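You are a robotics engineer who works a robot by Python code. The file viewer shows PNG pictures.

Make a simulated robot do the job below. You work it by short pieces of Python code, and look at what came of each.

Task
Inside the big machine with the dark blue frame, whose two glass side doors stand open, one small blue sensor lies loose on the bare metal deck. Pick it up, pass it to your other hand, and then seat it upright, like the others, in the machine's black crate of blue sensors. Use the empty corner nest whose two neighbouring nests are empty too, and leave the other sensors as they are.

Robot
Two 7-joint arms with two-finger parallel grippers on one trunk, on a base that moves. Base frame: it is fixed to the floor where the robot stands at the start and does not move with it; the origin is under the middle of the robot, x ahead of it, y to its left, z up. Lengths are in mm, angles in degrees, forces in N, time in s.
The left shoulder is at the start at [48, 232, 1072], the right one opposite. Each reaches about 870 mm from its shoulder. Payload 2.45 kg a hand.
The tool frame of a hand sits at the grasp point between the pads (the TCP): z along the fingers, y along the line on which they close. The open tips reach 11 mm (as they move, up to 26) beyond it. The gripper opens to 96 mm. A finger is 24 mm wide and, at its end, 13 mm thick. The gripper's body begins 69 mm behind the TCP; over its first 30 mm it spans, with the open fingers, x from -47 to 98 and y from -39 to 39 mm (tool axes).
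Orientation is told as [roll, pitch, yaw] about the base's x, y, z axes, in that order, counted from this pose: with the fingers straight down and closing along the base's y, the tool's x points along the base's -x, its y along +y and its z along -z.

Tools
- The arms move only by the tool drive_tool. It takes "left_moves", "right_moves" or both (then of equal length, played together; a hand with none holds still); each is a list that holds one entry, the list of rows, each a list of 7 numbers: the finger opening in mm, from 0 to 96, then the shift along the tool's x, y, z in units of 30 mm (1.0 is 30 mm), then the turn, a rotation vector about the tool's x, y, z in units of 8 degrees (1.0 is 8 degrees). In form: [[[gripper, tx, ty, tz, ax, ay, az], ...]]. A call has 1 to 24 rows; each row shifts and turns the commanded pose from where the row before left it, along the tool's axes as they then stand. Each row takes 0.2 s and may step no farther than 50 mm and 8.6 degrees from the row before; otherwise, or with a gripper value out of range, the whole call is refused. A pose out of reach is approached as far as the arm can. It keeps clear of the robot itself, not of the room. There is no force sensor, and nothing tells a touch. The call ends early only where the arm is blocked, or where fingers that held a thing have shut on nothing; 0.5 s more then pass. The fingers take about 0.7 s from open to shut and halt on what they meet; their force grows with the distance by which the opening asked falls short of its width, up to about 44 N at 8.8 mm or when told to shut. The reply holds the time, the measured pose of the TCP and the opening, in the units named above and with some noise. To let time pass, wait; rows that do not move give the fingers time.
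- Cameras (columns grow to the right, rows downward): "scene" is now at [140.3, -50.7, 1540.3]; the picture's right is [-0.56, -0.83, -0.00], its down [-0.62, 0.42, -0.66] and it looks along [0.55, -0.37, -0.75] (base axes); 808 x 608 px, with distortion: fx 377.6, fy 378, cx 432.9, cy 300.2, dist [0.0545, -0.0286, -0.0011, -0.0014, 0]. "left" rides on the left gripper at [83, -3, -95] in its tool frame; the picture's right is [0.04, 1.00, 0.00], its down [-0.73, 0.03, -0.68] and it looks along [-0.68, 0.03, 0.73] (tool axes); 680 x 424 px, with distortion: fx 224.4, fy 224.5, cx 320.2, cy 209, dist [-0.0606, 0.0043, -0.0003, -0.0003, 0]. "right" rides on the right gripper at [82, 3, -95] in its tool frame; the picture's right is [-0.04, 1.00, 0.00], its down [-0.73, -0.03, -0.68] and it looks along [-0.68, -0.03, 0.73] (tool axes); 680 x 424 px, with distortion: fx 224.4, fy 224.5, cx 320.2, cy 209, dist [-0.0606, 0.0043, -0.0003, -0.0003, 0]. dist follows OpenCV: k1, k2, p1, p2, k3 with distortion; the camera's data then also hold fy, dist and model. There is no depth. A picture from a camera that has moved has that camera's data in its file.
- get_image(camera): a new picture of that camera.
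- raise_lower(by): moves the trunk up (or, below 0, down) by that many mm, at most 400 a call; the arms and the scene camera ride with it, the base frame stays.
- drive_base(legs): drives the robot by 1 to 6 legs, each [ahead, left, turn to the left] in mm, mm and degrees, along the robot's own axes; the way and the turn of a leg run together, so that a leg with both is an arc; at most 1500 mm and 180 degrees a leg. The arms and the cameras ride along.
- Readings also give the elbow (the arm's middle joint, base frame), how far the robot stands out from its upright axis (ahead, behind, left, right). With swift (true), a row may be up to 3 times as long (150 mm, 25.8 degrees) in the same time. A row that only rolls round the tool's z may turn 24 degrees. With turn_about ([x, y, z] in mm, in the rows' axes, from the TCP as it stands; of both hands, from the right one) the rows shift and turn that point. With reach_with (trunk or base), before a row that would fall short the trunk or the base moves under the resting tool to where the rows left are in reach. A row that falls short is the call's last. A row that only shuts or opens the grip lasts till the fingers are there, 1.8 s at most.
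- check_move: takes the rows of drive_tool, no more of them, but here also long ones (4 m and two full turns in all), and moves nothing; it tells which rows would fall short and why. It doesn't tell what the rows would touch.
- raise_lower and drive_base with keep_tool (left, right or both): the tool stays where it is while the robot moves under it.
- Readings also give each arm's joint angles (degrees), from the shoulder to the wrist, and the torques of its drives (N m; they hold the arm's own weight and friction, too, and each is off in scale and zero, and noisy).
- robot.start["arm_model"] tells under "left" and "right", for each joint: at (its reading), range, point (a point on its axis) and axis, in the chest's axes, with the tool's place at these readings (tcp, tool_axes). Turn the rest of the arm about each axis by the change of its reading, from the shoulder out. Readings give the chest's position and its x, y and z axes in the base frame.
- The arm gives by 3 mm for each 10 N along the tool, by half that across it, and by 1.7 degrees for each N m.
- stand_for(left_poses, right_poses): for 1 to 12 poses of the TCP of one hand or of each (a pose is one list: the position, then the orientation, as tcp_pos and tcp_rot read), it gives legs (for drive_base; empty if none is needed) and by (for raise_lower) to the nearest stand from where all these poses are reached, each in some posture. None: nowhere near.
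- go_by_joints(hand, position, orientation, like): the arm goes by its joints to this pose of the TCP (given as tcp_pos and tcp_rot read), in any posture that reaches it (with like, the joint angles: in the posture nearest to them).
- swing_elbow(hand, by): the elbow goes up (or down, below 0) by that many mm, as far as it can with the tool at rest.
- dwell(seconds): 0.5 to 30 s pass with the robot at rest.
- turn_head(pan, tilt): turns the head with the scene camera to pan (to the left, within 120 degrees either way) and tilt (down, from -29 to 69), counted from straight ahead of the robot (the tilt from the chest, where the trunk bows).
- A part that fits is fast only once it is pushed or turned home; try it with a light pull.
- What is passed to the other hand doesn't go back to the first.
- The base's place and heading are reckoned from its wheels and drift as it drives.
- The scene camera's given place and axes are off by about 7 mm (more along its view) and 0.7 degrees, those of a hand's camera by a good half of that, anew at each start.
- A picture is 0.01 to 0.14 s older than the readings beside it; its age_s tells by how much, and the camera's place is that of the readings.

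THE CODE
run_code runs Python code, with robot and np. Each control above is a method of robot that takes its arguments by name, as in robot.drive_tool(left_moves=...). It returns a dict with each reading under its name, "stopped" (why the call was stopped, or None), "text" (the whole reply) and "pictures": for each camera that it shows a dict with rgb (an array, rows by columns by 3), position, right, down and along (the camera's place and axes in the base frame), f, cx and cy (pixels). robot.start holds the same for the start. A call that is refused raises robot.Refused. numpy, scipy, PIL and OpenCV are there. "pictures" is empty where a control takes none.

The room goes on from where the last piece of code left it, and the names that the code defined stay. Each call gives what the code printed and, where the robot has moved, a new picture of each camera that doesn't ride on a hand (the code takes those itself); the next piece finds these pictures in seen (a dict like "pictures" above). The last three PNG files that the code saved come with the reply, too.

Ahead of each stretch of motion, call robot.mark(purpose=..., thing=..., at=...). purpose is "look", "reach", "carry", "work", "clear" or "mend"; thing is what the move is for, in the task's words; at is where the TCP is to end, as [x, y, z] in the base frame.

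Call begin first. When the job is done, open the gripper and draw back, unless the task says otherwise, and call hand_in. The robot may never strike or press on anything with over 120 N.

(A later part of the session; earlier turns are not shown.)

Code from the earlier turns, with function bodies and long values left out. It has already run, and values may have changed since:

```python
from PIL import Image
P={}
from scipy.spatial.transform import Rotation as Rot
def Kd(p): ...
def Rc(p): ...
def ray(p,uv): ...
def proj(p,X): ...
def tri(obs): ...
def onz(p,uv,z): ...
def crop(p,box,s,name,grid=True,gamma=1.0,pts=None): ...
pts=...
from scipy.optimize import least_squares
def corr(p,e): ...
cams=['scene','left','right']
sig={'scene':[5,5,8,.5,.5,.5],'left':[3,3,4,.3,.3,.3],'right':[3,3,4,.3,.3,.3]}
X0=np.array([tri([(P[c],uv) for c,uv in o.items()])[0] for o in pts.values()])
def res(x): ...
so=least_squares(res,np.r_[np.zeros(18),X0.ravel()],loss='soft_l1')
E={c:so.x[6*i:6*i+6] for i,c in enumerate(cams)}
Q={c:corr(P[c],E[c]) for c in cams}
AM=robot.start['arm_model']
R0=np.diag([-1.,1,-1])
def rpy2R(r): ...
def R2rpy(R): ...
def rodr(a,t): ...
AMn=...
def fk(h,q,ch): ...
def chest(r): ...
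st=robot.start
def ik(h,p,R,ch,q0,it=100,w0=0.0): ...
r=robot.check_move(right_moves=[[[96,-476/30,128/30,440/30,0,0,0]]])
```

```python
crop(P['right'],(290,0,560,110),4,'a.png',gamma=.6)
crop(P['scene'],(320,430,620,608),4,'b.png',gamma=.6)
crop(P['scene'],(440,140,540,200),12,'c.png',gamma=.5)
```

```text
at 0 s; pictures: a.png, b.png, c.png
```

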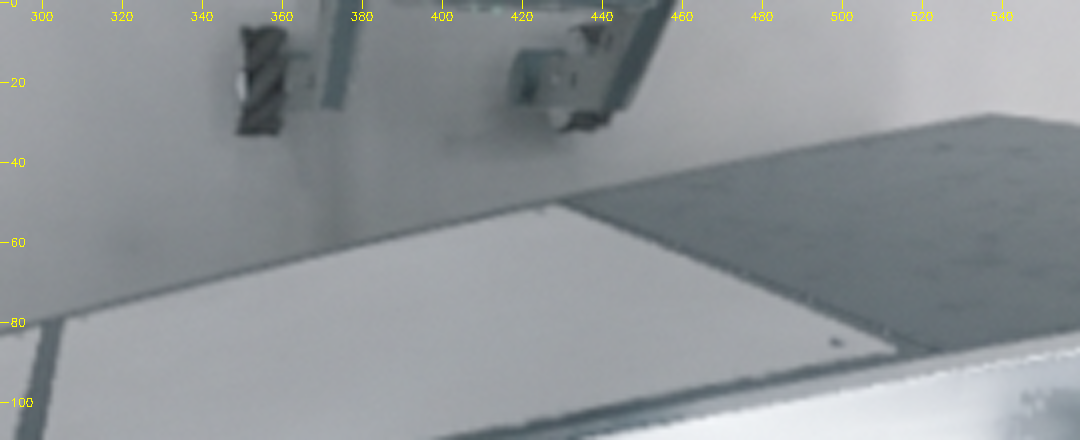

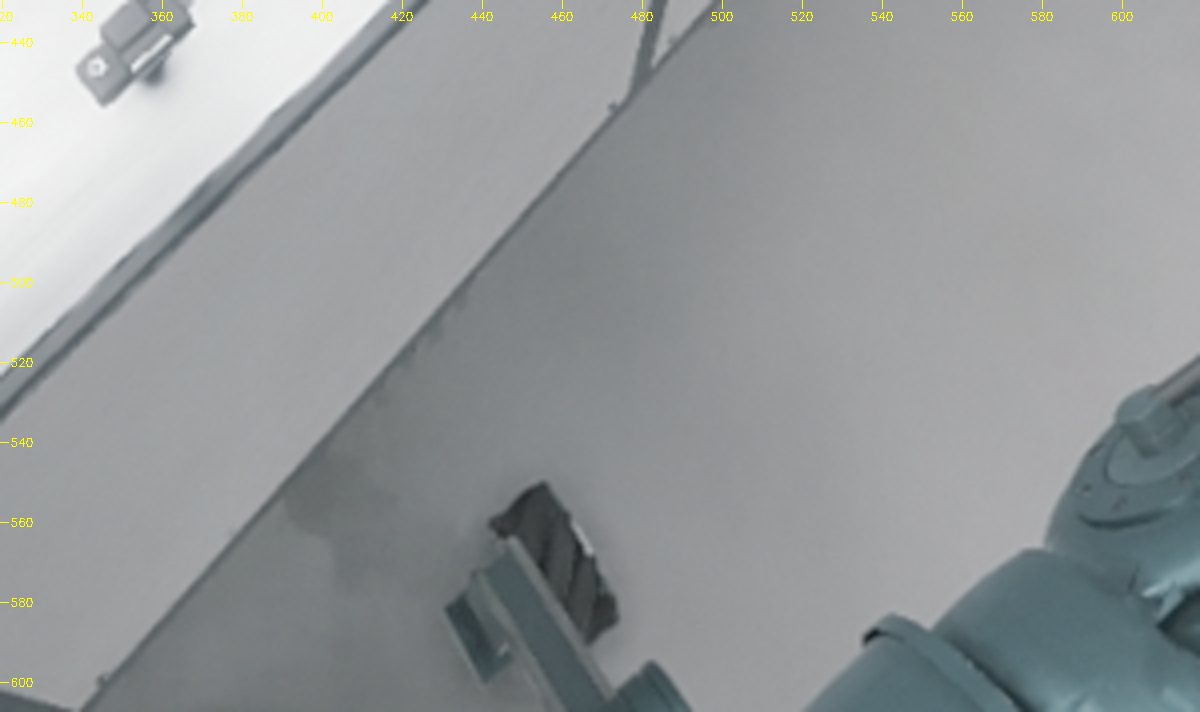

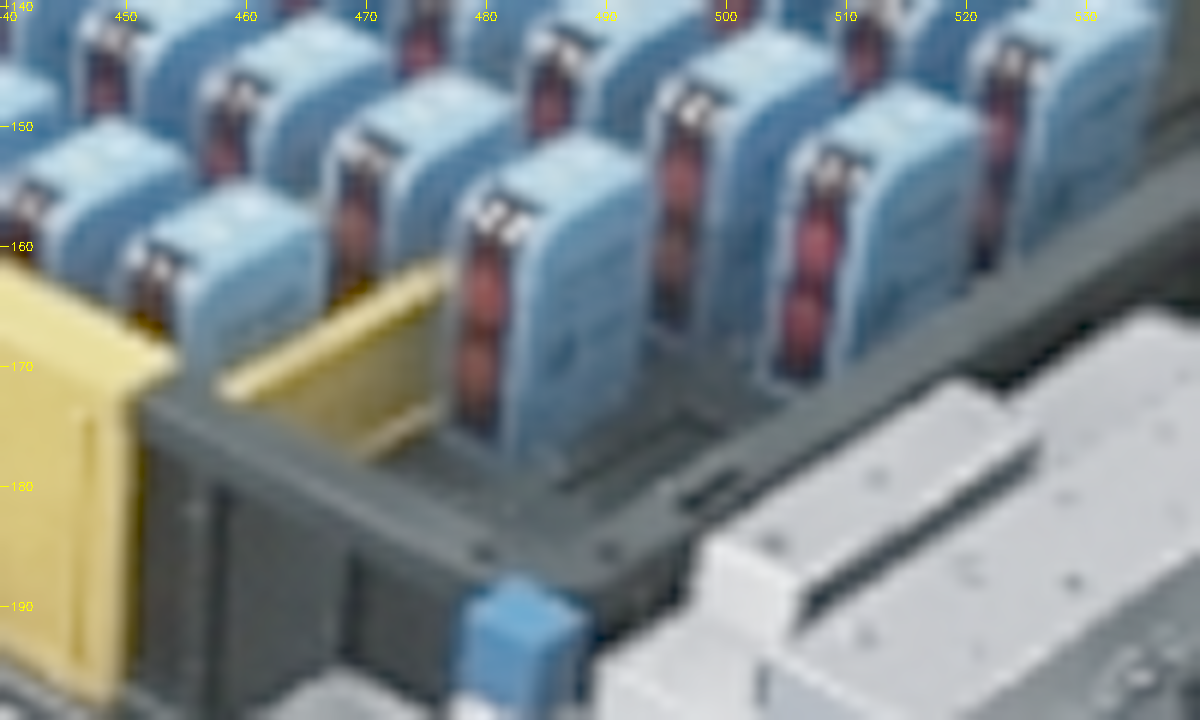

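```python
print([onz(Q['right'],uv,76) for uv in [(348.5,33),(360,33),(355,6.5),(429,32),(441,31)]],[onz(Q['scene'],uv,76) for uv in [(455,550),(442,560)]])
print('cab bottom',tri([(Q['scene'],(479,453)),(Q['right'],(303,79.5))]),tri([(Q['scene'],(345,600)),(Q['right'],(425,52))]))
print('cab top',tri([(Q['scene'],(503,358)),(Q['right'],(292,134))]))
ch0=chest(st);b0=np.array(st['robot x, y, heading'])
def chest_at(x,y,hd,dz=0,dx=0):
    Rz=Rot.from_euler('z',hd-b0[2],degrees=True).as_matrix()
    return (np.array([x,y,dz])+Rz@(ch0[0]+[dx+4,0,0]-[b0[0],b0[1],0]),Rz@ch0[1])
ch=chest_at(105,-420,10.8)
rng=np.random.default_rng(0)
def sols(h,p,R,ch,n=60):
    out=[];m=AMn[h]
    for i in range(n):
        q,e,pts=ik(h,np.array(p,float),R,ch,rng.uniform(m['rg'][:,0],m['rg'][:,1]))
        if e<0.5: out.append((q,pts[3]))
    return sorted(out,key=lambda s:s[1][2])
np.set_printoptions(suppress=True,linewidth=200)
for h,p,r in [('left',[745,-240,864],[0,0,92]),('left',[745,-240,864],[0,0,-88]),('right',[760,-595,1060],[0,0,100])]:
    print(h,p,r)
    for q,el in sols(h,p,rpy2R(r),ch)[::2]:print('  ',q.round(0),el.round(0))
```

```text
[array([ 271.1, -231.9,   76. ]), array([ 272.6, -177.5,   76. ]), array([ 171.8, -206. ,   76. ]), array([272.9, 151.9,  76. ]), array([268.8, 209.2,  76. ])] [array([ 267.2, -215.1,   76. ]), array([ 269.2, -165.5,   76. ])]
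cab bottom (array([ 457.5, -462.2,   99.3]), [2.9, 2.9]) (array([343.6, 120.6, 155.4]), [2.1, 2.1])
cab top (array([ 451.9, -454.6,  770.6]), [4.4, 4.4])
left [745, -240, 864] [0, 0, 92]
   [ 77. -21.   9.  42. 163. 111. -89.] [ 439. -235.  985.]
   [  77.  -21.   11.   42.  -19. -111.   91.] [ 438. -237.  986.]
   [ 77. -22.  12.  42. 159. 110. -90.] [ 438. -240.  986.]
   [  79.   -7.  -30.   42. -152.  110.  -72.] [ 445. -171.  990.]
   [  83.   -2.  -45.   42.   44. -106.  113.] [ 447. -150. 1005.]
   [  85.   -0.  -53.   42.   53. -103.  115.] [ 448. -140. 1015.]
   [  86.    0.  -55.   42.   55. -103.  115.] [ 448. -138. 1018.]
   [ 98.   4. -92.  42.  92. -89. 120.] [ 450. -121. 1075.]
   [100.   4. -97.  42.  96. -87. 119.] [ 450. -121. 1082.]
   [ 106.    2. -113.   42.  -67.   81.  -62.] [ 449. -129. 1109.]
   [ 108.    1. -121.   42.  120.  -78.  116.] [ 449. -135. 1120.]
   [ 109.    0. -124.   42.  -56.   77.  -64.] [ 448. -138. 1124.]
   [ 114.   -4. -141.   42.  -38.   72.  -69.] [ 446. -157. 1144.]
   [ 115.   -5. -146.   42.  -33.   71.  -71.] [ 446. -164. 1149.]
left [745, -240, 864] [0, 0, -88]
   [ 77. -21.   9.  42. 163. 111.  91.] [ 438. -235.  985.]
   [  77.  -21.   10.   42.  -18. -111.  -89.] [ 438. -237.  985.]
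   [ 77. -21.  10.  42. 162. 111.  91.] [ 438. -237.  985.]
   [ 77. -21.  11.  42. 161. 111.  91.] [ 438. -237.  985.]
   [  77.  -22.   12.   42.  -20. -111.  -90.] [ 438. -239.  986.]
   [ 77. -22.  13.  42. 159. 110.  90.] [ 438. -240.  986.]
   [  87.    1.  -60.   42. -120.  101.  117.] [ 448. -133. 1024.]
   [  88.    2.  -63.   42.   63. -100.  -63.] [ 449. -131. 1029.]
   [ 91.   3. -72.  42.  73. -97. -62.] [ 449. -125. 1043.]
   [ 94.   4. -79.  42.  80. -94. -61.] [ 450. -122. 1054.]
   [100.   4. -96.  42. -84.  87. 119.] [ 450. -121. 1082.]
   [100.   4. -98.  42.  98. -87. -61.] [ 450. -122. 1085.]
   [ 107.    2. -118.   42.  117.  -79.  -63.] [ 449. -132. 1115.]
right [760, -595, 1060] [0, 0, 100]
   [ 109.   35.  -74.   62.   88. -114.  -62.] [ 514. -751. 1139.]
   [ 109.   35.  -74.   62.   88. -114.  -62.] [ 514. -751. 1139.]
   [ 108.  -22.   71.   62.  -88. -114. -130.] [ 494. -475. 1139.]
   [109.  35. -74.  62. -92. 114. 118.] [ 514. -751. 1139.]
   [108. -22.  72.  62.  92. 114.  50.] [ 494. -475. 1139.]
   [111.  35. -78.  62. -90. 112. 118.] [ 512. -753. 1146.]
   [115.  36. -86.  62. -84. 109. 118.] [ 507. -756. 1161.]
   [-65. 144.  94.  62. -84. 109. 118.] [ 506. -756. 1162.]
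   [-52. 146.  66.  62. -66.  97. 115.] [ 488. -752. 1214.]
   [-52. 146.  66.  62. -65.  97. 115.] [ 488. -752. 1215.]
   [-52. 146.  66.  62. -65.  97. 115.] [ 488. -752. 1215.]
   [-52. 146.  66.  62. 115. -97. -65.] [ 488. -752. 1215.]
   [-52. 146.  66.  62. 115. -97. -65.] [ 488. -752. 1215.]
   [-52. 146.  66.  62. 115. -97. -65.] [ 487. -752. 1215.]
   [126. -22. 108.  62.  64.  96.  54.] [ 467. -480. 1219.]
   [ 135.   31. -128.   62.  125.  -91.  -68.] [ 478. -740. 1242.]
   [ 141.   25. -146.   62.  -40.   85.  105.] [ 465. -714. 1274.]
   [140. -13. 141.  62.  36.  83.  65.] [ 449. -528. 1281.]
   [141. -12. 144.  62.  33.  82.  66.] [ 448. -535. 1286.]
at 0 s; pictures: none, as the robot has not moved
```

```python
from scipy.spatial.transform import Slerp
def ik2(h,p,R,ch,q0):
    m=AMn[h];lo,hi=m['rg'][:,0],m['rg'][:,1]
    q0=np.clip(q0,lo+.1,hi-.1)
    def f(q):
        pp,RR,_,_=fk(h,q,ch)
        return np.r_[p-pp,200*Rot.from_matrix(R@RR.T).as_rotvec(),0.03*(q-q0),0.03*np.maximum(0,15-np.minimum(q-lo,hi-q))]
    s=least_squares(f,q0,bounds=(lo,hi),max_nfev=30)
    return s.x,np.linalg.norm(s.fun[:6])
def track(h,q,poses,ch,n=8):
    p,R,_,_=fk(h,q,ch);q=np.array(q,float);out=[];m=AMn[h]
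    for p2,R2 in poses:
        sl=Slerp([0,1],Rot.from_matrix([R,R2]));em=0
        for s in np.linspace(0,1,n+1)[1:]:
            q,e=ik2(h,p+(np.array(p2)-p)*s,sl(s).as_matrix(),ch,q);em=max(em,e)
        out.append((q.round(0),round(em,1),fk(h,q,ch)[2][3].round(0),round(np.minimum(q-m['rg'][:,0],m['rg'][:,1]-q).min())));p,R=np.array(p2,float),R2
    return out
def hand_R(psi,tau,opt):
    a,b=np.radians([psi,tau]);zl=np.array([np.sin(b)*np.cos(a),np.sin(b)*np.sin(a),-np.cos(b)]);t=np.array([np.cos(b)*np.cos(a),np.cos(b)*np.sin(a),np.sin(b)])
    RL=np.array([-t,np.cross(zl,-t),zl]).T;f=np.cross(-zl,t);x=f if opt=='B' else -f
    return RL,np.array([x,np.cross(-t,x),-t]).T
ch=chest_at(116,-390,10.8)
for psi,tau,H in [(-45,75,[640,-450,1130]),(-60,60,[620,-430,1100]),(-70,70,[620,-450,1130]),(-80,50,[620,-400,1080])]:
    RL,RRr=hand_R(psi,tau,'B');H=np.array(H,float)
    print(psi,tau,H)
    for o in track('left',st['left_joint angles'],[([745,-240,960],rpy2R([0,0,-88])),([745,-240,864],rpy2R([0,0,-88])),(H,RL)],ch):print('  L',o)
    HR=H+14*RL[:,2]-25*RL[:,0]
    for o in track('right',st['right_joint angles'],[(HR-70*RRr[:,2],RRr),(HR,RRr),([760,-595,1140],rpy2R([0,0,-79])),([760,-595,1060],rpy2R([0,0,-79]))],ch):print('  R',o)
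```

```text
-45 75 [ 640. -450. 1130.]
  L (array([ 115.,   -0., -113.,   42.,  119.,  -88.,  -60.]), np.float64(0.0), array([ 452., -116., 1163.]), 23)
  L (array([ 108.,    1., -116.,   47.,  116.,  -79.,  -58.]), np.float64(0.0), array([ 460., -107., 1119.]), 24)
  L (array([114.,  20., -88., 111.,  43., -39.,  68.]), np.float64(0.1), array([ 419.,   -1., 1166.]), 33)
  R (array([-47., 147.,  90.,  65., -53., 113.,  11.]), np.float64(20.3), array([ 483., -717., 1246.]), 0)
  R (array([-51., 146.,  87.,  73., -53., 108.,  13.]), np.float64(17.1), array([ 494., -718., 1227.]), 1)
  R (array([-48., 147.,  73.,  53., -69., 109., -71.]), np.float64(0.0), array([ 489., -719., 1234.]), 0)
  R (array([-53., 140.,  71.,  66., -70., 100., -66.]), np.float64(0.0), array([ 490., -752., 1203.]), 7)
-60 60 [ 620. -430. 1100.]
  L (array([ 115.,   -0., -113.,   42.,  119.,  -88.,  -60.]), np.float64(0.0), array([ 452., -116., 1163.]), 23)
  L (array([ 108.,    1., -116.,   47.,  116.,  -79.,  -58.]), np.float64(0.0), array([ 460., -107., 1119.]), 24)
  L (array([ 135.,   20., -112.,  106.,  111.,  -16.,   13.]), np.float64(0.0), array([ 369.,   -8., 1266.]), 35)
  R (array([-30., 147.,  47.,  72., -18.,  93.,   8.]), np.float64(0.0), array([ 433., -733., 1298.]), 0)
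  R (array([-38., 141.,  59.,  85., -29.,  84.,  17.]), np.float64(0.0), array([ 453., -757., 1259.]), 6)
  R (array([-47., 147.,  70.,  53., -66., 108., -71.]), np.float64(0.0), array([ 487., -718., 1240.]), 0)
  R (array([-52., 140.,  70.,  66., -69.,  99., -66.]), np.float64(0.0), array([ 490., -751., 1205.]), 7)
-70 70 [ 620. -450. 1130.]
  L (array([ 115.,   -0., -113.,   42.,  119.,  -88.,  -60.]), np.float64(0.0), array([ 452., -116., 1163.]), 23)
  L (array([ 108.,    1., -116.,   47.,  116.,  -79.,  -58.]), np.float64(0.0), array([ 460., -107., 1119.]), 24)
  L (array([122.,  23., -98., 101., 125., -18., -13.]), np.float64(0.0), array([ 398.,   10., 1202.]), 39)
  R (array([-24., 147.,  51.,  74., -27.,  96.,  23.]), np.float64(0.0), array([ 412., -736., 1317.]), 0)
  R (array([-33., 141.,  62.,  86., -37.,  88.,  32.]), np.float64(0.0), array([ 436., -762., 1277.]), 6)
  R (array([-47., 147.,  70.,  53., -66., 107., -71.]), np.float64(0.0), array([ 487., -718., 1240.]), 0)
  R (array([-52., 140.,  70.,  66., -69.,  99., -66.]), np.float64(0.0), array([ 490., -751., 1205.]), 7)
-80 50 [ 620. -400. 1080.]
  L (array([ 115.,   -0., -113.,   42.,  119.,  -88.,  -60.]), np.float64(0.0), array([ 452., -116., 1163.]), 23)
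  L (array([ 108.,    1., -116.,   47.,  116.,  -79.,  -58.]), np.float64(0.0), array([ 460., -107., 1119.]), 24)
  L (array([118.,  23., -94.,  92., 131., -47., -29.]), np.float64(0.0), array([ 405.,   11., 1186.]), 33)
  R (array([ -12.,  147.,   16.,   96., -164.,  -65., -172.]), np.float64(204.7), array([ 364., -758., 1338.]), 0)
  R (array([ -16.,  147.,   21.,  104., -164.,  -53., -172.]), np.float64(54.4), array([ 384., -753., 1329.]), 0)
  R (array([ -43.,  147.,   41.,   46., -164., -115., -172.]), np.float64(364.2), array([ 482., -726., 1242.]), 0)
  R (array([ -50.,  147.,   39.,   45., -164., -115., -172.]), np.float64(381.8), array([ 499., -723., 1212.]), 0)
at 0 s; pictures: none, as the robot has not moved
```

```python
print(tri([(Q['scene'],(480,185.5)),(Q['left'],(71,208.5))]),tri([(Q['scene'],(490.2,185.4)),(Q['left'],(59,204))]),tri([(Q['scene'],(499,180.3)),(Q['left'],(49,205.3))]))
print('yellow',tri([(Q['scene'],(458.5,171.8)),(Q['left'],(94,231.3))]))
for uv in [(481,157.3),(470.5,152.3),(459.8,147.3),(448.8,142.5),(497,148),(509,153.3),(524,144.6),(452.6,162),(421.5,145.5)]: print('led',uv,onz(Q['scene'],uv,1052))
for uv in [(476.3,175.5),(482,178.3),(503,171),(508.5,173)]: print('foot',uv,onz(Q['scene'],uv,1005))
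for uv in [(485.8,180),(497,174.3),(502,176.5)]: print('pocket',uv,onz(Q['scene'],uv,1005))
for uv in [(456,171),(470,178),(484,185),(520,164),(560,141)]: print('rim',uv,onz(Q['scene'],uv,1040))
```

```text
(array([ 718. , -568.9, 1046.5]), [0.1, 0.1]) (array([ 702.6, -586. , 1048.9]), [0.2, 0.2]) (array([ 707.9, -616.7, 1048.6]), [0.5, 0.5])
yellow (array([ 799.7, -568.4, 1041.9]), [0.6, 0.6])
led (481, 157.3) [ 806.4 -642.1 1052. ]
led (470.5, 152.3) [ 840.3 -635.6 1052. ]
led (459.8, 147.3) [ 875.5 -628.4 1052. ]
led (448.8, 142.5) [ 911.6 -619.7 1052. ]
led (497, 148) [ 818.5 -703.9 1052. ]
led (509, 153.3) [ 781.2 -711.3 1052. ]
led (524, 144.6) [ 791.9 -771.6 1052. ]
led (452.6, 162) [ 828.6 -571.5 1052. ]
led (421.5, 145.5) [ 938.7 -552.6 1052. ]
foot (476.3, 175.5) [ 807.6 -633.5 1005. ]
foot (482, 178.3) [ 789.2 -637.3 1005. ]
foot (503, 171) [ 784.7 -703.4 1005. ]
foot (508.5, 173) [ 769.4 -708.7 1005. ]
pocket (485.8, 180) [ 777.7 -640.3 1005. ]
pocket (497, 174.3) [ 781.7 -680.6 1005. ]
pocket (502, 176.5) [ 766.5 -684.3 1005. ]
rim (456, 171) [ 807.5 -566.8 1040. ]
rim (470, 178) [ 763.9 -576.1 1040. ]
rim (484, 185) [ 722.1 -584.8 1040. ]
rim (520, 164) [ 742.6 -715.6 1040. ]
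rim (560, 141) [ 767.  -879.7 1040. ]
at 0 s; pictures: none, as the robot has not moved
```

```python
ch=chest_at(120,-410,10.8)
for psi,tau,H in [(-60,60,[600,-420,1100]),(-70,50,[600,-400,1080]),(-79,45,[600,-380,1060]),(-79,30,[600,-380,1080]),(-90,30,[600,-380,1080]),(-90,45,[600,-380,1080])]:
    RL,RRr=hand_R(psi,tau,'A');H=np.array(H,float)
    print(psi,tau,H)
    for o in track('left',[108,1,-116,47,116,-79,-58],[([745,-240,864],rpy2R([0,0,-88])),(H,RL)],ch,5):print('  L',o)
    HR=H+14*RL[:,2]-25*RL[:,0]
    oo=track('right',[125,36,-110,62,110,-100,-62],[([760,-595,1065],rpy2R([0,0,101])),([760,-595,1140],rpy2R([0,0,101])),(HR,RRr),(HR-70*RRr[:,2],RRr),([520,-600,1200],RRr)],ch,5)
    for o in oo:print('  R',o)
q0=np.array(st['right_joint angles']);q1=oo[-1][0]
for s in np.linspace(0,1,11):
    p,R,pts,_=fk('right',q0+(q1-q0)*s,ch0);print(p.round(0),pts[3].round(0))
```

```text
-60 60 [ 600. -420. 1100.]
  L (array([ 109.,    4., -117.,   50.,  115.,  -78.,  -58.]), np.float64(0.0), array([ 460., -108., 1124.]), 27)
  L (array([ 138.,   26., -114.,  112.,  111.,  -15.,   13.]), np.float64(0.0), array([ 350.,    1., 1272.]), 32)
  R (array([ 127.,   38., -108.,   67.,  111., -100.,  -63.]), np.float64(0.0), array([ 497., -763., 1207.]), 15)
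  R (array([ 134.,   32., -111.,   55.,  115., -107.,  -69.]), np.float64(0.0), array([ 491., -731., 1244.]), 8)
  R (array([ 141.,   38., -117.,   89.,  150.,  -81.,   23.]), np.float64(0.0), array([ 460., -773., 1260.]), 14)
  R (array([ 142.,   38., -113.,   78.,  151.,  -93.,   22.]), np.float64(0.0), array([ 457., -769., 1267.]), 13)
  R (array([ 156.,   61., -111.,   99.,  151., -103.,   30.]), np.float64(0.0), array([ 373., -887., 1227.]), 12)
-70 50 [ 600. -400. 1080.]
  L (array([ 109.,    4., -117.,   50.,  115.,  -78.,  -58.]), np.float64(0.0), array([ 460., -108., 1124.]), 27)
  L (array([ 126.,   28., -101.,  105.,  123.,  -38.,  -12.]), np.float64(0.0), array([ 377.,   18., 1216.]), 39)
  R (array([ 127.,   38., -108.,   67.,  111., -100.,  -63.]), np.float64(0.0), array([ 497., -763., 1207.]), 15)
  R (array([ 134.,   32., -111.,   55.,  115., -107.,  -69.]), np.float64(0.0), array([ 491., -731., 1244.]), 8)
  R (array([ 138.,   44., -117.,   97.,  152.,  -67.,   30.]), np.float64(0.0), array([ 459., -801., 1235.]), 12)
  R (array([ 139.,   46., -112.,   89.,  152.,  -79.,   30.]), np.float64(0.0), array([ 451., -813., 1234.]), 12)
  R (array([ 152.,   68., -107.,  101.,  152.,  -96.,   39.]), np.float64(0.0), array([ 364., -909., 1194.]), 12)
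-79 45 [ 600. -380. 1060.]
  L (array([ 109.,    4., -117.,   50.,  115.,  -78.,  -58.]), np.float64(0.0), array([ 460., -108., 1124.]), 27)
  L (array([121.,  29., -98., 100., 129., -49., -27.]), np.float64(0.0), array([ 386.,   21., 1194.]), 35)
  R (array([ 127.,   38., -108.,   67.,  111., -100.,  -63.]), np.float64(0.0), array([ 497., -763., 1207.]), 15)
  R (array([ 134.,   32., -111.,   55.,  115., -107.,  -69.]), np.float64(0.0), array([ 491., -731., 1244.]), 8)
  R (array([ 138.,   47., -119.,  105.,  150.,  -53.,   37.]), np.float64(0.0), array([ 455., -814., 1225.]), 14)
  R (array([ 140.,   52., -115.,  100.,  151.,  -65.,   37.]), np.float64(0.0), array([ 437., -838., 1222.]), 13)
  R (array([ 156.,   73., -110.,  105.,  152.,  -89.,   46.]), np.float64(0.0), array([ 347., -924., 1177.]), 12)
-79 30 [ 600. -380. 1080.]
  L (array([ 109.,    4., -117.,   50.,  115.,  -78.,  -58.]), np.float64(0.0), array([ 460., -108., 1124.]), 27)
  L (array([ 128.,   21., -100.,   92.,  130.,  -63.,  -23.]), np.float64(0.0), array([ 391.,  -24., 1238.]), 34)
  R (array([ 127.,   38., -108.,   67.,  111., -100.,  -63.]), np.float64(0.0), array([ 497., -763., 1207.]), 15)
  R (array([ 134.,   32., -111.,   55.,  115., -107.,  -69.]), np.float64(0.0), array([ 491., -731., 1244.]), 8)
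  R (array([ 129.,   54., -111.,  107.,  157.,  -49.,   29.]), np.float64(0.0), array([ 456., -844., 1179.]), 7)
  R (array([ 126.,   60., -102.,  102.,  154.,  -61.,   32.]), np.float64(0.0), array([ 437., -871., 1159.]), 10)
  R (array([136.,  80., -92., 108., 157., -82.,  44.]), np.float64(0.0), array([ 344., -938., 1128.]), 7)
-90 30 [ 600. -380. 1080.]
  L (array([ 109.,    4., -117.,   50.,  115.,  -78.,  -58.]), np.float64(0.0), array([ 460., -108., 1124.]), 27)
  L (array([125.,  19., -97.,  87., 133., -69., -36.]), np.float64(0.0), array([ 402.,  -30., 1224.]), 31)
  R (array([ 127.,   38., -108.,   67.,  111., -100.,  -63.]), np.float64(0.0), array([ 497., -763., 1207.]), 15)
  R (array([ 134.,   32., -111.,   55.,  115., -107.,  -69.]), np.float64(0.0), array([ 491., -731., 1244.]), 8)
  R (array([ 137.,   56., -119.,  115.,  152.,  -36.,   40.]), np.float64(0.0), array([ 433., -858., 1197.]), 12)
  R (array([ 140.,   65., -115.,  113.,  151.,  -48.,   42.]), np.float64(0.0), array([ 401., -893., 1177.]), 13)
  R (array([ 154.,   83., -108.,  113.,  152.,  -75.,   53.]), np.float64(0.0), array([ 319., -948., 1124.]), 12)
-90 45 [ 600. -380. 1080.]
  L (array([ 109.,    4., -117.,   50.,  115.,  -78.,  -58.]), np.float64(0.0), array([ 460., -108., 1124.]), 27)
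  L (array([118.,  26., -93.,  92., 136., -59., -41.]), np.float64(0.0), array([ 399.,    9., 1184.]), 28)
  R (array([ 127.,   38., -108.,   67.,  111., -100.,  -63.]), np.float64(0.0), array([ 497., -763., 1207.]), 15)
  R (array([ 134.,   32., -111.,   55.,  115., -107.,  -69.]), np.float64(0.0), array([ 491., -731., 1244.]), 8)
  R (array([ 146.,   48., -123.,  111.,  147.,  -46.,   51.]), np.float64(0.0), array([ 432., -824., 1247.]), 17)
  R (array([ 151.,   53., -122.,  107.,  149.,  -58.,   50.]), np.float64(0.0), array([ 406., -852., 1243.]), 15)
  R (array([ 161.,   75., -112.,  110.,  147.,  -84.,   57.]), np.float64(0.0), array([ 332., -933., 1169.]), 9)
[ 262. -363. 1294.] [  -2. -442. 1341.]
[ 272. -345. 1313.] [ -47. -476. 1296.]
[ 278. -352. 1375.] [ -73. -506. 1242.]
[ 279. -407. 1443.] [ -78. -532. 1187.]
[ 294. -494. 1474.] [ -63. -551. 1137.]
[ 345. -566. 1454.] [ -34. -565. 1101.]
[ 422. -575. 1400.] [   5. -574. 1082.]
[ 486. -510. 1337.] [  46. -576. 1081.]
[ 498. -405. 1278.] [  80. -574. 1099.]
[ 447. -310. 1230.] [ 104. -567. 1130.]
[ 355. -262. 1201.] [ 111. -556. 1171.]
at 0 s; pictures: none, as the robot has not moved
```

```python
BASE=(116,-385,10.8)
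ch=chest_at(*BASE)
psi,tau,H=-70,55,np.array([600,-395,1080.])
RL,RRr=hand_R(psi,tau,'A');HR=H+14*RL[:,2]-25*RL[:,0];pre=HR-80*RRr[:,2]
oo=track('right',[125,36,-110,62,110,-100,-62],[([760,-600,1065],rpy2R([0,0,101])),([760,-600,1130],rpy2R([0,0,101])),(HR,RRr),(pre,RRr)],ch,5)
for o in oo:print(o)
Rz=Rot.from_euler('z',b0[2]-BASE[2],degrees=True).as_matrix()
pre0=Rz@(pre-[BASE[0],BASE[1],0])+[b0[0],b0[1],0];R_pre0=Rz@RRr
print(pre,pre0,R2rpy(R_pre0))
robot.mark(purpose='reach',thing='small blue sensor (right hand to where it will receive it)',at=pre0.round(0).tolist())
try:
    r=robot.go_by_joints(hand='right',position=pre0.round(1).tolist(),orientation=R2rpy(R_pre0).round(1).tolist(),like=oo[-1][0].tolist())
    print(r['text']);last=r
except robot.Refused as e: print('refused',e)
```

```text
(array([ 128.,   40., -109.,   66.,  110., -100.,  -67.]), np.float64(0.0), array([ 488., -751., 1204.]), 15)
(array([ 133.,   35., -112.,   56.,  114., -106.,  -72.]), np.float64(0.0), array([ 484., -723., 1237.]), 9)
(array([ 141.,   44., -119.,   96.,  150.,  -71.,   30.]), np.float64(0.0), array([ 448., -777., 1244.]), 14)
(array([ 143.,   45., -115.,   86.,  151.,  -84.,   29.]), np.float64(0.0), array([ 438., -783., 1251.]), 13)
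[ 624.52067397 -462.36999803 1157.98089454] [ 487.41389588 -174.34006252 1157.98089454] [35.   0.   9.3]
refused it found no way there; nothing moved
at 0 s; pictures: scene
```

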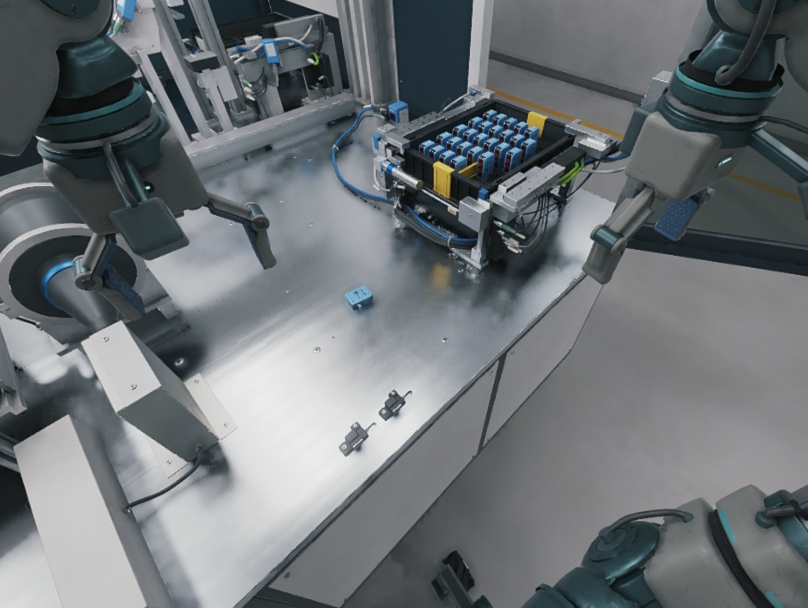

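```python
def dev(h,qa,qb,ch,n=21):
    ps=np.array([fk(h,qa+(qb-qa)*s,ch)[0] for s in np.linspace(0,1,n)]);a,b=ps[0],ps[-1];d=b-a
    t=np.clip((ps-a)@d/max(d@d,1e-9),0,1);return np.linalg.norm(ps-a-np.outer(t,d),axis=1).max().round(),(min(a[2],b[2])-ps[:,2].min()).round(),np.linalg.norm(np.diff(ps,axis=0),axis=1).sum().round()
q0=np.array(st['right_joint angles'])
for opt in 'AB':
    Rt=Rz@hand_R(psi,tau,opt)[1]
    print(opt)
    for q,el in sols('right',pre0,Rt,ch0,70):
        if el[1]<-300 and el[2]>1050:print(q.round(0),el.round(0),dev('right',q0,q,ch0))
```

```text
A
[  96.   36.  -39.   85.  -67.  114. -125.] [ 338. -417. 1089.] (np.float64(202.0), np.float64(41.0), np.float64(620.0))
[  98.   38.  -44.   85.  -65.  111. -126.] [ 332. -426. 1098.] (np.float64(201.0), np.float64(39.0), np.float64(617.0))
[ 105.   42.  -55.   85.  121. -105.   50.] [ 316. -443. 1123.] (np.float64(380.0), np.float64(0.0), np.float64(1149.0))
[ 106.   43.  -57.   85.  -58.  104. -130.] [ 313. -446. 1128.] (np.float64(197.0), np.float64(35.0), np.float64(612.0))
[ 106.   43.  -57.   85.  -58.  104. -130.] [ 313. -446. 1128.] (np.float64(197.0), np.float64(35.0), np.float64(613.0))
[ 106.   43.  -57.   85.  122. -104.   49.] [ 312. -446. 1128.] (np.float64(379.0), np.float64(0.0), np.float64(1145.0))
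[ -65.  134.  108.   85.  -51.   98. -135.] [ 294. -458. 1159.] (np.float64(22.0), np.float64(0.0), np.float64(331.0))
[-64. 134. 106.  85. 130. -97.  44.] [ 291. -459. 1163.] (np.float64(347.0), np.float64(0.0), np.float64(995.0))
[ -63.  134.  105.   85.  -49.   97. -136.] [ 289. -459. 1166.] (np.float64(21.0), np.float64(0.0), np.float64(330.0))
[123.  47. -84.  85. 135. -94.  41.] [ 279. -462. 1184.] (np.float64(375.0), np.float64(0.0), np.float64(1111.0))
[124.  47. -86.  85. 136. -93.  40.] [ 276. -462. 1189.] (np.float64(375.0), np.float64(0.0), np.float64(1109.0))
[127.  47. -90.  85. 138. -92.  39.] [ 272. -463. 1197.] (np.float64(374.0), np.float64(0.0), np.float64(1105.0))
[-45. 134.  78.  85. 144. -88.  34.] [ 258. -460. 1222.] (np.float64(332.0), np.float64(0.0), np.float64(976.0))
[-44. 134.  76.  85. 145. -87.  33.] [ 255. -459. 1227.] (np.float64(331.0), np.float64(0.0), np.float64(975.0))
[ -43.  134.   74.   85.  -34.   87. -147.] [ 254. -459. 1231.] (np.float64(20.0), np.float64(0.0), np.float64(327.0))
[-36. 136.  63.  85. 152. -84.  28.] [ 241. -452. 1254.] (np.float64(327.0), np.float64(0.0), np.float64(971.0))
[-36. 136.  63.  85. 152. -84.  28.] [ 241. -451. 1255.] (np.float64(327.0), np.float64(0.0), np.float64(971.0))
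[ 149.   42. -126.   85.  -23.   82. -156.] [ 231. -443. 1274.] (np.float64(187.0), np.float64(31.0), np.float64(599.0))
[-29. 139.  51.  85. 159. -81.  22.] [ 228. -438. 1281.] (np.float64(324.0), np.float64(0.0), np.float64(971.0))
[-27. 140.  48.  85. 162. -81.  20.] [ 224. -433. 1290.] (np.float64(323.0), np.float64(0.0), np.float64(971.0))
[-26. 141.  46.  85. 163. -80.  19.] [ 222. -431. 1293.] (np.float64(323.0), np.float64(0.0), np.float64(972.0))
[-26. 141.  46.  85. 163. -80.  19.] [ 222. -431. 1293.] (np.float64(323.0), np.float64(0.0), np.float64(972.0))
[-26. 141.  46.  85. 163. -80.  19.] [ 222. -431. 1293.] (np.float64(323.0), np.float64(0.0), np.float64(972.0))
[ -22.  145.   38.   85.  -11.   79. -166.] [ 214. -415. 1313.] (np.float64(18.0), np.float64(0.0), np.float64(326.0))
[ -21.  146.   36.   85.   -9.   79. -167.] [ 212. -411. 1317.] (np.float64(17.0), np.float64(0.0), np.float64(326.0))
[ -21.  146.   35.   85.   -9.   79. -168.] [ 211. -409. 1319.] (np.float64(17.0), np.float64(0.0), np.float64(326.0))
B
[  96.   36.  -39.   85.  113. -114. -125.] [ 338. -417. 1088.] (np.float64(385.0), np.float64(0.0), np.float64(1178.0))
[  96.   36.  -39.   85.  113. -114. -125.] [ 338. -417. 1088.] (np.float64(385.0), np.float64(0.0), np.float64(1178.0))
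[  96.   36.  -39.   85.  113. -114. -125.] [ 338. -418. 1088.] (np.float64(385.0), np.float64(0.0), np.float64(1178.0))
[  96.   36.  -39.   85.  113. -114. -125.] [ 338. -418. 1088.] (np.float64(385.0), np.float64(0.0), np.float64(1178.0))
[  96.   36.  -39.   85.  113. -114. -125.] [ 338. -418. 1088.] (np.float64(385.0), np.float64(0.0), np.float64(1178.0))
[ 96.  36. -39.  85. -67. 114.  55.] [ 338. -417. 1088.] (np.float64(202.0), np.float64(41.0), np.float64(620.0))
[ 96.  36. -39.  85. -67. 114.  55.] [ 338. -417. 1088.] (np.float64(202.0), np.float64(41.0), np.float64(620.0))
[  96.   36.  -39.   85.  113. -114. -125.] [ 338. -418. 1088.] (np.float64(385.0), np.float64(0.0), np.float64(1178.0))
[ 96.  36. -39.  85. -67. 114.  55.] [ 338. -418. 1089.] (np.float64(202.0), np.float64(41.0), np.float64(620.0))
[ 97.  37. -41.  85. -66. 113.  54.] [ 336. -421. 1092.] (np.float64(202.0), np.float64(40.0), np.float64(619.0))
[  97.   37.  -41.   85.  114. -113. -126.] [ 335. -422. 1093.] (np.float64(384.0), np.float64(0.0), np.float64(1173.0))
[  99.   38.  -44.   85.  116. -111. -126.] [ 331. -427. 1099.] (np.float64(383.0), np.float64(0.0), np.float64(1168.0))
[  99.   38.  -44.   85.  116. -111. -127.] [ 331. -427. 1100.] (np.float64(383.0), np.float64(0.0), np.float64(1167.0))
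[ 101.   39.  -47.   85.  117. -109. -128.] [ 326. -433. 1107.] (np.float64(382.0), np.float64(0.0), np.float64(1161.0))
[106.  43. -57.  85. -58. 104.  50.] [ 313. -446. 1127.] (np.float64(197.0), np.float64(35.0), np.float64(613.0))
[ 108.   43.  -60.   85.  124. -103. -131.] [ 308. -449. 1134.] (np.float64(378.0), np.float64(0.0), np.float64(1140.0))
[111.  44. -65.  85. -54. 101.  47.] [ 303. -453. 1144.] (np.float64(196.0), np.float64(33.0), np.float64(611.0))
[113.  45. -69.  85. -52.  99.  46.] [ 298. -456. 1152.] (np.float64(196.0), np.float64(32.0), np.float64(611.0))
[-65. 134. 108.  85. -51.  98.  45.] [ 294. -458. 1159.] (np.float64(22.0), np.float64(0.0), np.float64(331.0))
[121.  47. -81.  85. -46.  95.  42.] [ 282. -461. 1179.] (np.float64(195.0), np.float64(31.0), np.float64(610.0))
[123.  47. -84.  85. -45.  94.  41.] [ 279. -462. 1185.] (np.float64(195.0), np.float64(31.0), np.float64(610.0))
[ 129.   47.  -93.   85.  139.  -91. -142.] [ 268. -462. 1204.] (np.float64(373.0), np.float64(1.0), np.float64(1101.0))
[ 132.   47.  -97.   85.  141.  -89. -144.] [ 263. -462. 1213.] (np.float64(373.0), np.float64(1.0), np.float64(1097.0))
[-42. 134.  73.  85. -34.  87.  32.] [ 253. -458. 1233.] (np.float64(20.0), np.float64(0.0), np.float64(327.0))
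[ 139.   46. -110.   85.  -32.   86.   31.] [ 250. -457. 1238.] (np.float64(191.0), np.float64(31.0), np.float64(605.0))
[ 145.   44. -118.   85.  153.  -84. -153.] [ 240. -450. 1258.] (np.float64(367.0), np.float64(7.0), np.float64(1076.0))
[ 150.   41. -127.   85.  -22.   82.   23.] [ 230. -440. 1278.] (np.float64(186.0), np.float64(31.0), np.float64(598.0))
[ -27.  140.   48.   85.  162.  -81. -160.] [ 224. -434. 1289.] (np.float64(323.0), np.float64(0.0), np.float64(971.0))
[-21. 146.  35.  85.  -9.  79.  12.] [ 211. -409. 1319.] (np.float64(17.0), np.float64(0.0), np.float64(326.0))
[-21. 146.  35.  85.  -9.  79.  12.] [ 211. -409. 1319.] (np.float64(17.0), np.float64(0.0), np.float64(326.0))
[-21. 146.  35.  85.  -9.  79.  12.] [ 211. -409. 1319.] (np.float64(17.0), np.float64(0.0), np.float64(326.0))
[-21. 146.  35.  85.  -9.  79.  12.] [ 211. -409. 1319.] (np.float64(17.0), np.float64(0.0), np.float64(326.0))
[-21. 146.  35.  85.  -9.  79.  12.] [ 211. -409. 1319.] (np.float64(17.0), np.float64(0.0), np.float64(326.0))
[-21. 146.  35.  85.  -9.  79.  12.] [ 211. -409. 1319.] (np.float64(17.0), np.float64(0.0), np.float64(326.0))
[ 160.   33. -146.   85.   -8.   79.   11.] [ 210. -407. 1322.] (np.float64(181.0), np.float64(33.0), np.float64(603.0))
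at 0 s; pictures: none, as the robot has not moved
```

```python
def rel(BASE,p,R):
    Rz=Rot.from_euler('z',b0[2]-BASE[2],degrees=True).as_matrix()
    return Rz@(np.array(p,float)-[BASE[0],BASE[1],0])+[b0[0],b0[1],0],Rz@R
def torows(p,R,poses):
    rows=[];p=np.array(p,float)
    for p2,R2,g in poses:
        rows.append([float(g)]+(R.T@(np.array(p2)-p)/30).tolist()+(np.degrees(Rot.from_matrix(R.T@R2).as_rotvec())/8).tolist());p,R=np.array(p2,float),R2
    return rows
def pose(r,h): return np.array(r[h+'_tcp_pos'],float),rpy2R(r[h+'_tcp_rot'])
for BASE in [(122,-350,10.8),(100,-365,10.8)]:
    psi,tau,H=-72,55,np.array([600,-380,1080.])
    RL,RRr=hand_R(psi,tau,'A');HR=H+14*RL[:,2]-25*RL[:,0];pre=HR-80*RRr[:,2]
    seq=[(pre,RRr),(HR,RRr),([650,-470,1140],rpy2R([10,0,-70])),([710,-540,1140],rpy2R([0,0,-170])),([760,-600,1130],rpy2R([0,0,101])),([760,-600,1060],rpy2R([0,0,101]))]
    rows=torows(*pose(st,'right'),[(*rel(BASE,p,R),50) for p,R in seq])
    print(robot.check_move(right_moves=[rows])['text'])
    for o in track('right',q0,seq,chest_at(*BASE),6):print(o)
    seq=[([746,-239,950],rpy2R([0,0,-88])),([746,-239,862],rpy2R([0,0,-88])),([746,-239,920],rpy2R([0,0,-88])),(H,RL)]
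    rows=torows(*pose(st,'left'),[(*rel(BASE,p,R),50) for p,R in seq])
    print(robot.check_move(left_moves=[rows])['text'])
    for o in track('left',st['left_joint angles'],seq,chest_at(*BASE),6):print(o)
```

```text
every row is in reach
(array([ -21.,  139.,   41.,   89.,  -16.,   79., -161.]), np.float64(0.0), array([ 400., -744., 1299.]), 8)
(array([ -28.,  137.,   47.,  100.,  -23.,   67., -155.]), np.float64(0.0), array([ 424., -747., 1275.]), 10)
(array([-17., 147.,  42.,  95., -45.,  79., -62.]), np.float64(0.0), array([ 389., -705., 1334.]), 0)
(array([-28., 147.,  43.,  73., -47.,  95.,  24.]), np.float64(0.0), array([ 436., -695., 1301.]), 0)
(array([-35., 147.,  42.,  57., -49.,  97., 100.]), np.float64(0.0), array([ 461., -691., 1276.]), 0)
(array([-41., 139.,  50.,  68., -58.,  92., 107.]), np.float64(0.0), array([ 469., -725., 1239.]), 8)
every row is in reach
(array([ 114.,   -4., -113.,   42.,  119.,  -87.,  -57.]), np.float64(0.0), array([ 461.,  -98., 1158.]), 19)
(array([ 108.,   -3., -116.,   45.,  116.,  -79.,  -55.]), np.float64(0.0), array([ 468.,  -91., 1117.]), 20)
(array([ 112.,   -3., -114.,   44.,  118.,  -84.,  -56.]), np.float64(0.0), array([ 464.,  -93., 1146.]), 20)
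(array([ 124.,   25., -100.,  104.,  122.,  -31.,  -11.]), np.float64(0.0), array([ 395.,   60., 1209.]), 40)
every row is in reach
(array([ -26.,  142.,   44.,   84.,  -16.,   80., -162.]), np.float64(0.0), array([ 398., -741., 1296.]), 5)
(array([ -34.,  139.,   51.,   94.,  -24.,   69., -155.]), np.float64(0.0), array([ 423., -746., 1266.]), 8)
(array([-25., 147.,  50.,  89., -50.,  82., -60.]), np.float64(0.0), array([ 397., -711., 1316.]), 0)
(array([-38., 147.,  57.,  66., -55., 101.,  26.]), np.float64(0.0), array([ 445., -700., 1272.]), 0)
(array([-47., 147.,  66.,  48., -66., 106., 102.]), np.float64(0.0), array([ 473., -693., 1236.]), 0)
(array([-52., 141.,  67.,  60., -69.,  99., 108.]), np.float64(0.0), array([ 474., -725., 1205.]), 6)
every row is in reach
(array([ 111.,   -9., -115.,   26.,  120.,  -91.,  -66.]), np.float64(0.1), array([ 443., -144., 1138.]), 14)
(array([ 105.,   -7., -117.,   32.,  117.,  -82.,  -63.]), np.float64(0.0), array([ 449., -130., 1100.]), 16)
(array([ 109.,   -8., -115.,   30.,  119.,  -87.,  -64.]), np.float64(0.0), array([ 445., -135., 1127.]), 15)
(array([122.,  25., -99., 100., 126., -34., -18.]), np.float64(0.0), array([ 375.,   48., 1201.]), 38)
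at 0 s; pictures: scene
```

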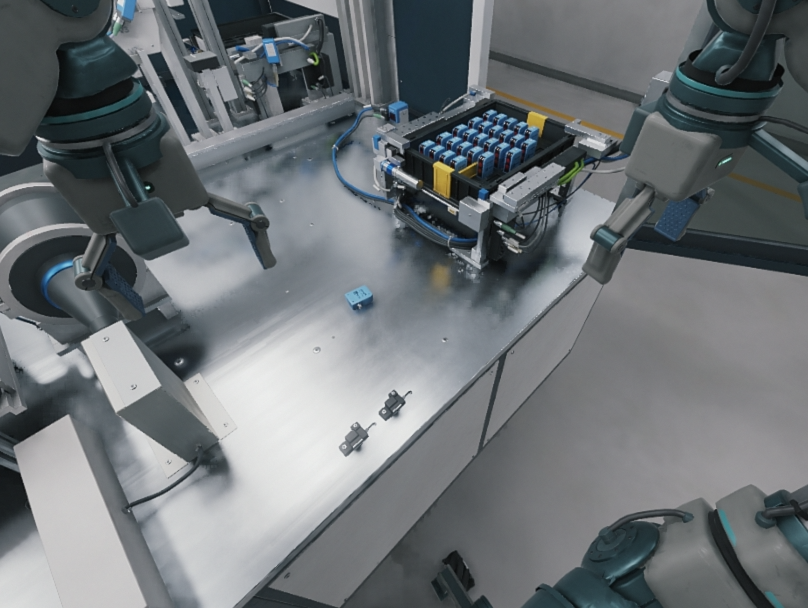

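```python
robot.mark(purpose='reach',thing='small blue sensor',at=[746,-238,862])
r=robot.drive_base(legs=[[84,-356,10.7]]);last=r
print(r['text'])
LOG=[]
def snap(c):
    r=robot.get_image(camera=c);p=dict(r['pictures'][c]);p['r']={k:v for k,v in r.items() if k!='pictures'};p['cam']=c;LOG.append(p);return p
P1={c:snap(c) for c in cams}
print(P1['left']['r'].keys())
for c in ['left','right']:Image.fromarray(P1[c]['rgb']).save(c+'.png')
```

```text
time: 2.9
left_tcp_pos: [562.2, -262.3, 1295.6]
left_tcp_rot: [0.2, 0.1, 10.6]
left_finger_gap: 96.0
left_joint angles: [153.4, -3.2, -112.6, 43.1, 146.1, -115.1, 47.8]
left_joint torques: [14.18, 7.55, 2.26, -6.26, -0.09, 0.27, -0.06]
left_elbow: [326.6, -104.7, 1345.6]
right_tcp_pos: [444.1, -646.5, 1290.8]
right_tcp_rot: [0.3, 0.1, 10.8]
right_finger_gap: 96.1
right_joint angles: [24.3, 140.6, 20.2, 93.6, -31.6, 115.4, -160.3]
right_joint torques: [3.83, 8.93, 4.74, -5.01, 0.06, -0.09, 0.06]
right_elbow: [192.3, -768.3, 1339.9]
trunk travel left (down, up): [-242.0, 325.0]
robot x, y, heading: [114.2, -334.0, 10.1]
stands out: [506.0, 301.0, 290.0, 524.0]
chest position: [146.6, -331.9, 1074.6]
chest axes: [[0.9735, 0.1827, -0.1379], [-0.184, 0.9829, 0.0031], [0.1361, 0.0224, 0.9904]]
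head pan, tilt: [-34.0, 48.2]
dict_keys(['stopped', 'text', 'taken'])
at 3 s; pictures: scene, left.png, right.png
```

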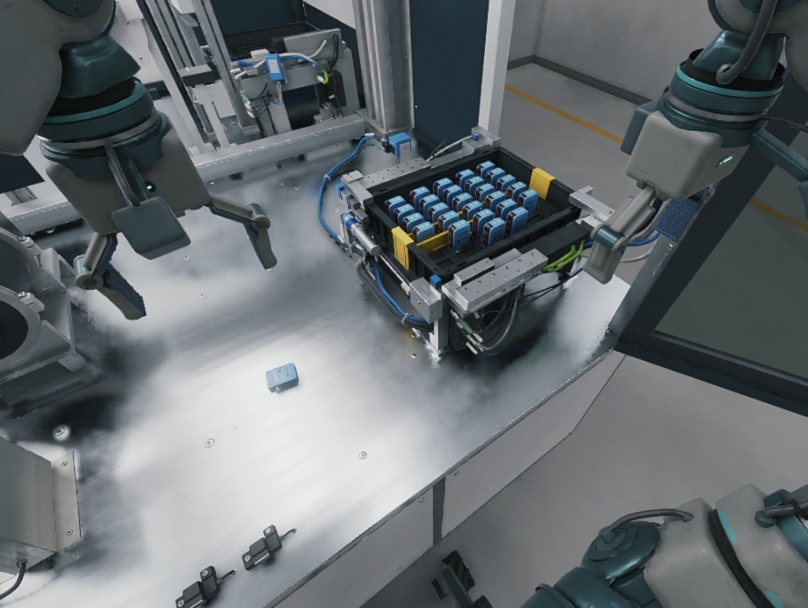

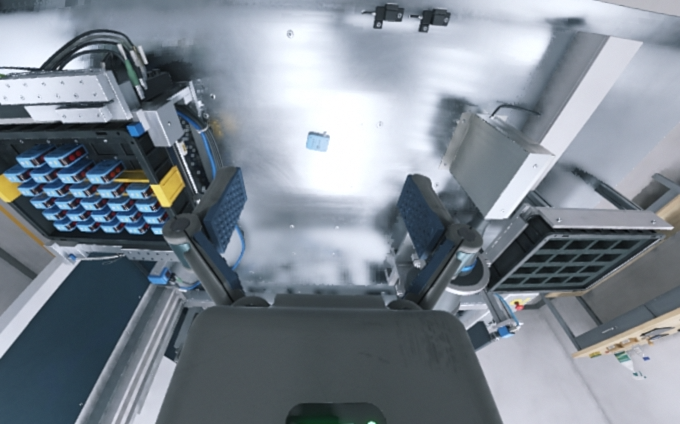

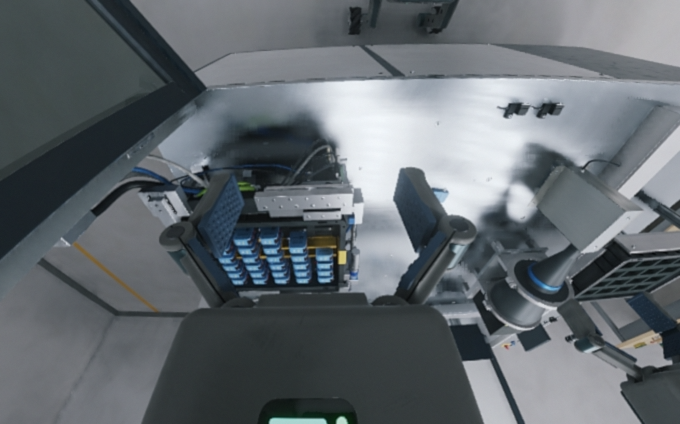

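```python
print(P1['left']['r'])
crop(P1['scene'],(255,350,315,405),14,'a.png')
crop(P1['scene'],(360,140,600,300),5,'b.png',gamma=0.6)
crop(P1['left'],(0,100,200,260),6,'c.png',gamma=0.6)
```

```text
{'stopped': None, 'text': 'taken', 'taken': ''}
at 3 s; pictures: a.png, b.png, c.png
```

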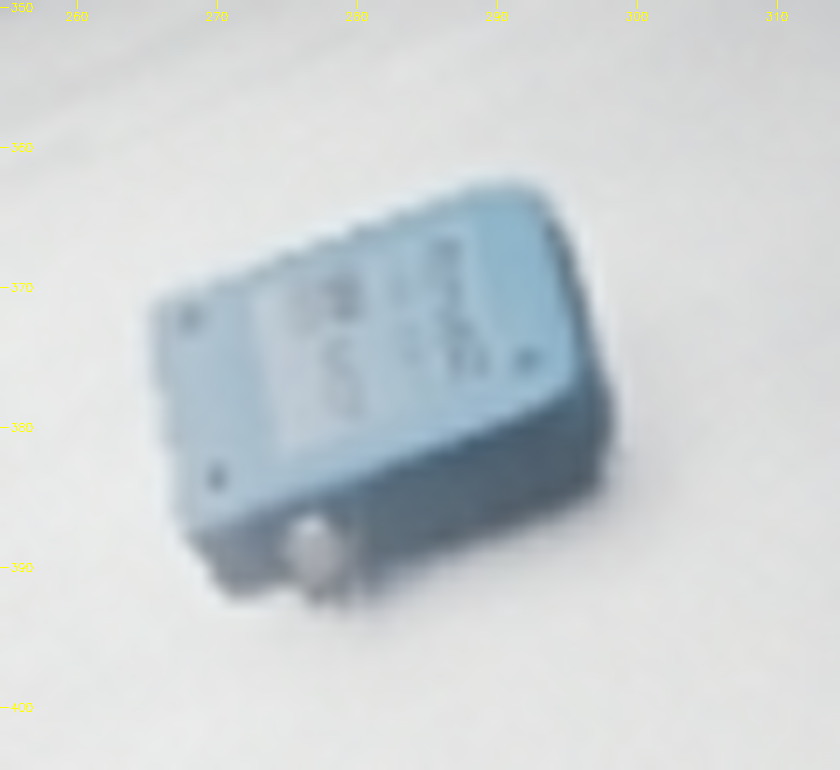

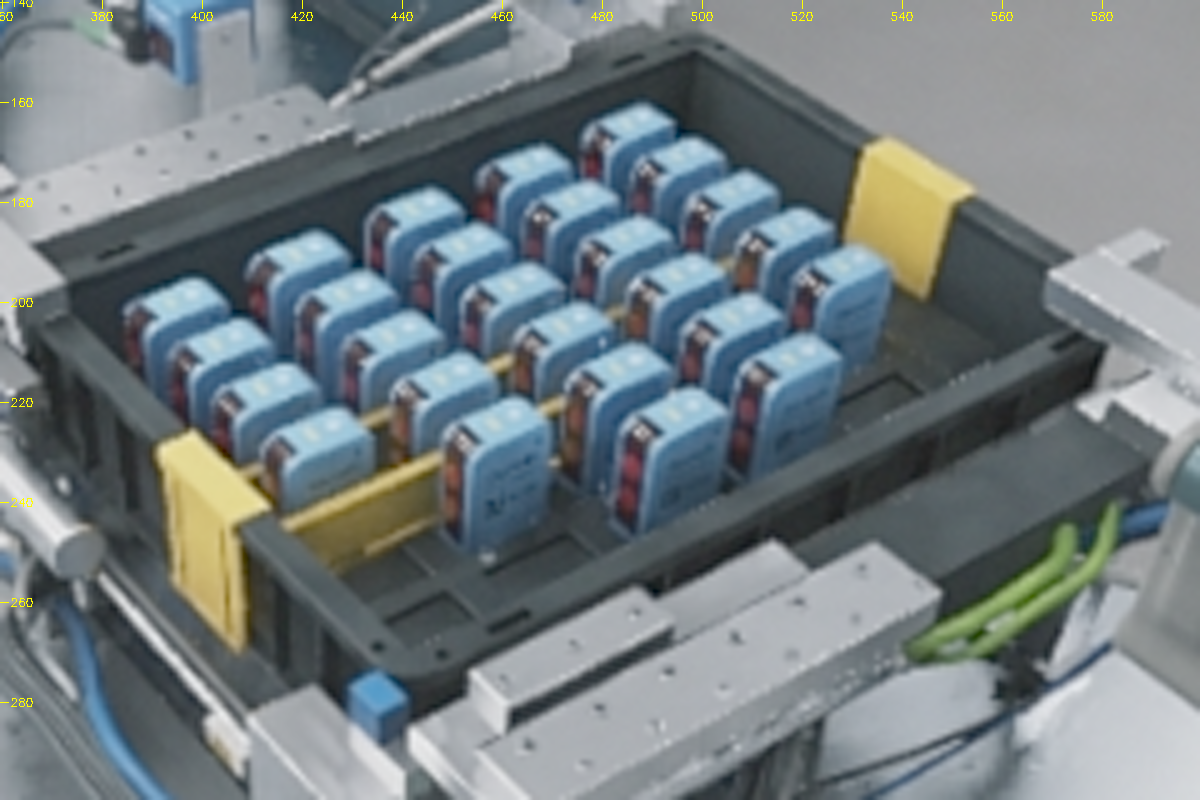

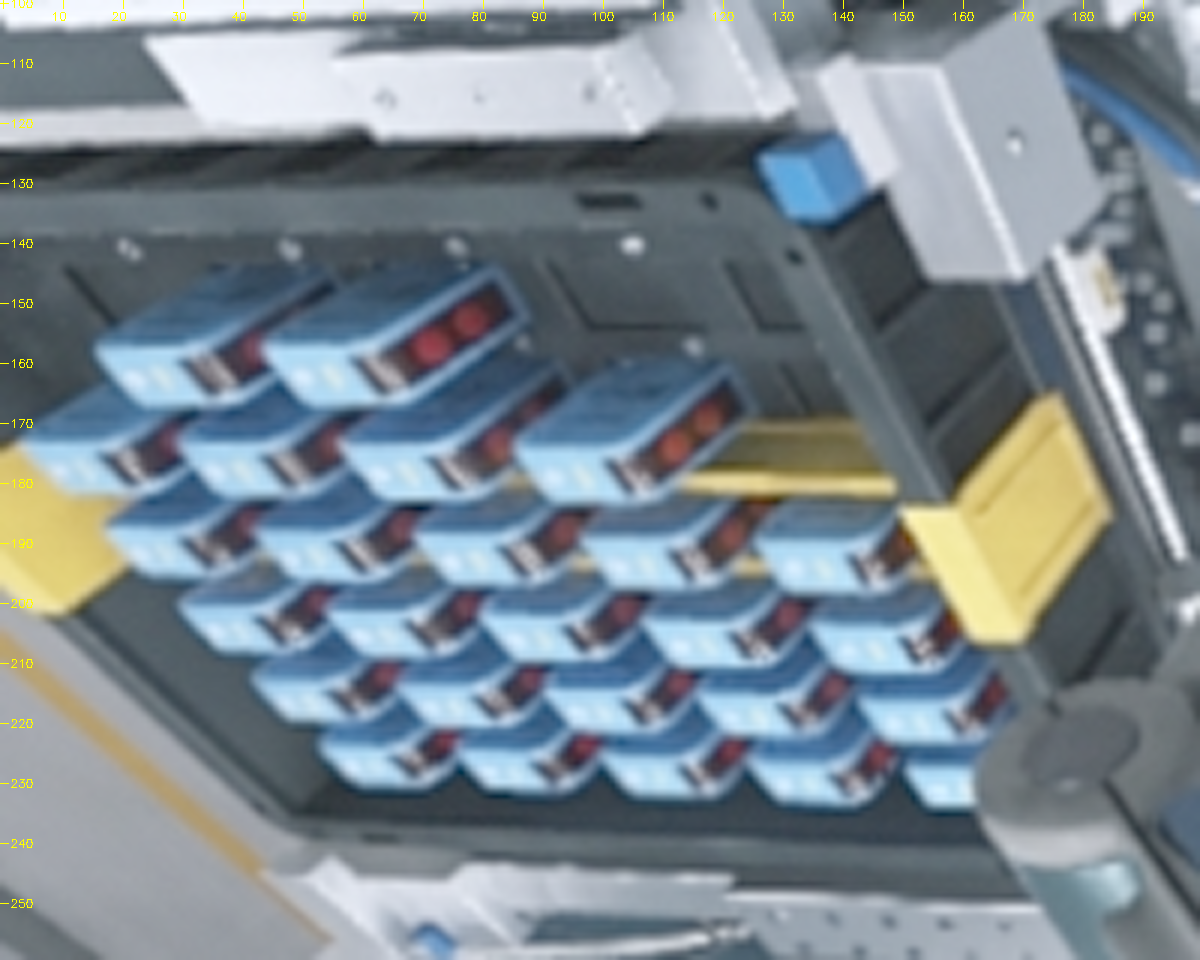

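```python
crop(P1['left'],(270,0,460,170),6,'a.png')
crop(P1['scene'],(170,410,390,608),5,'b.png')
crop(P1['right'],(210,90,570,300),4,'c.png',gamma=0.7)
```

```text
at 3 s; pictures: a.png, b.png, c.png
```

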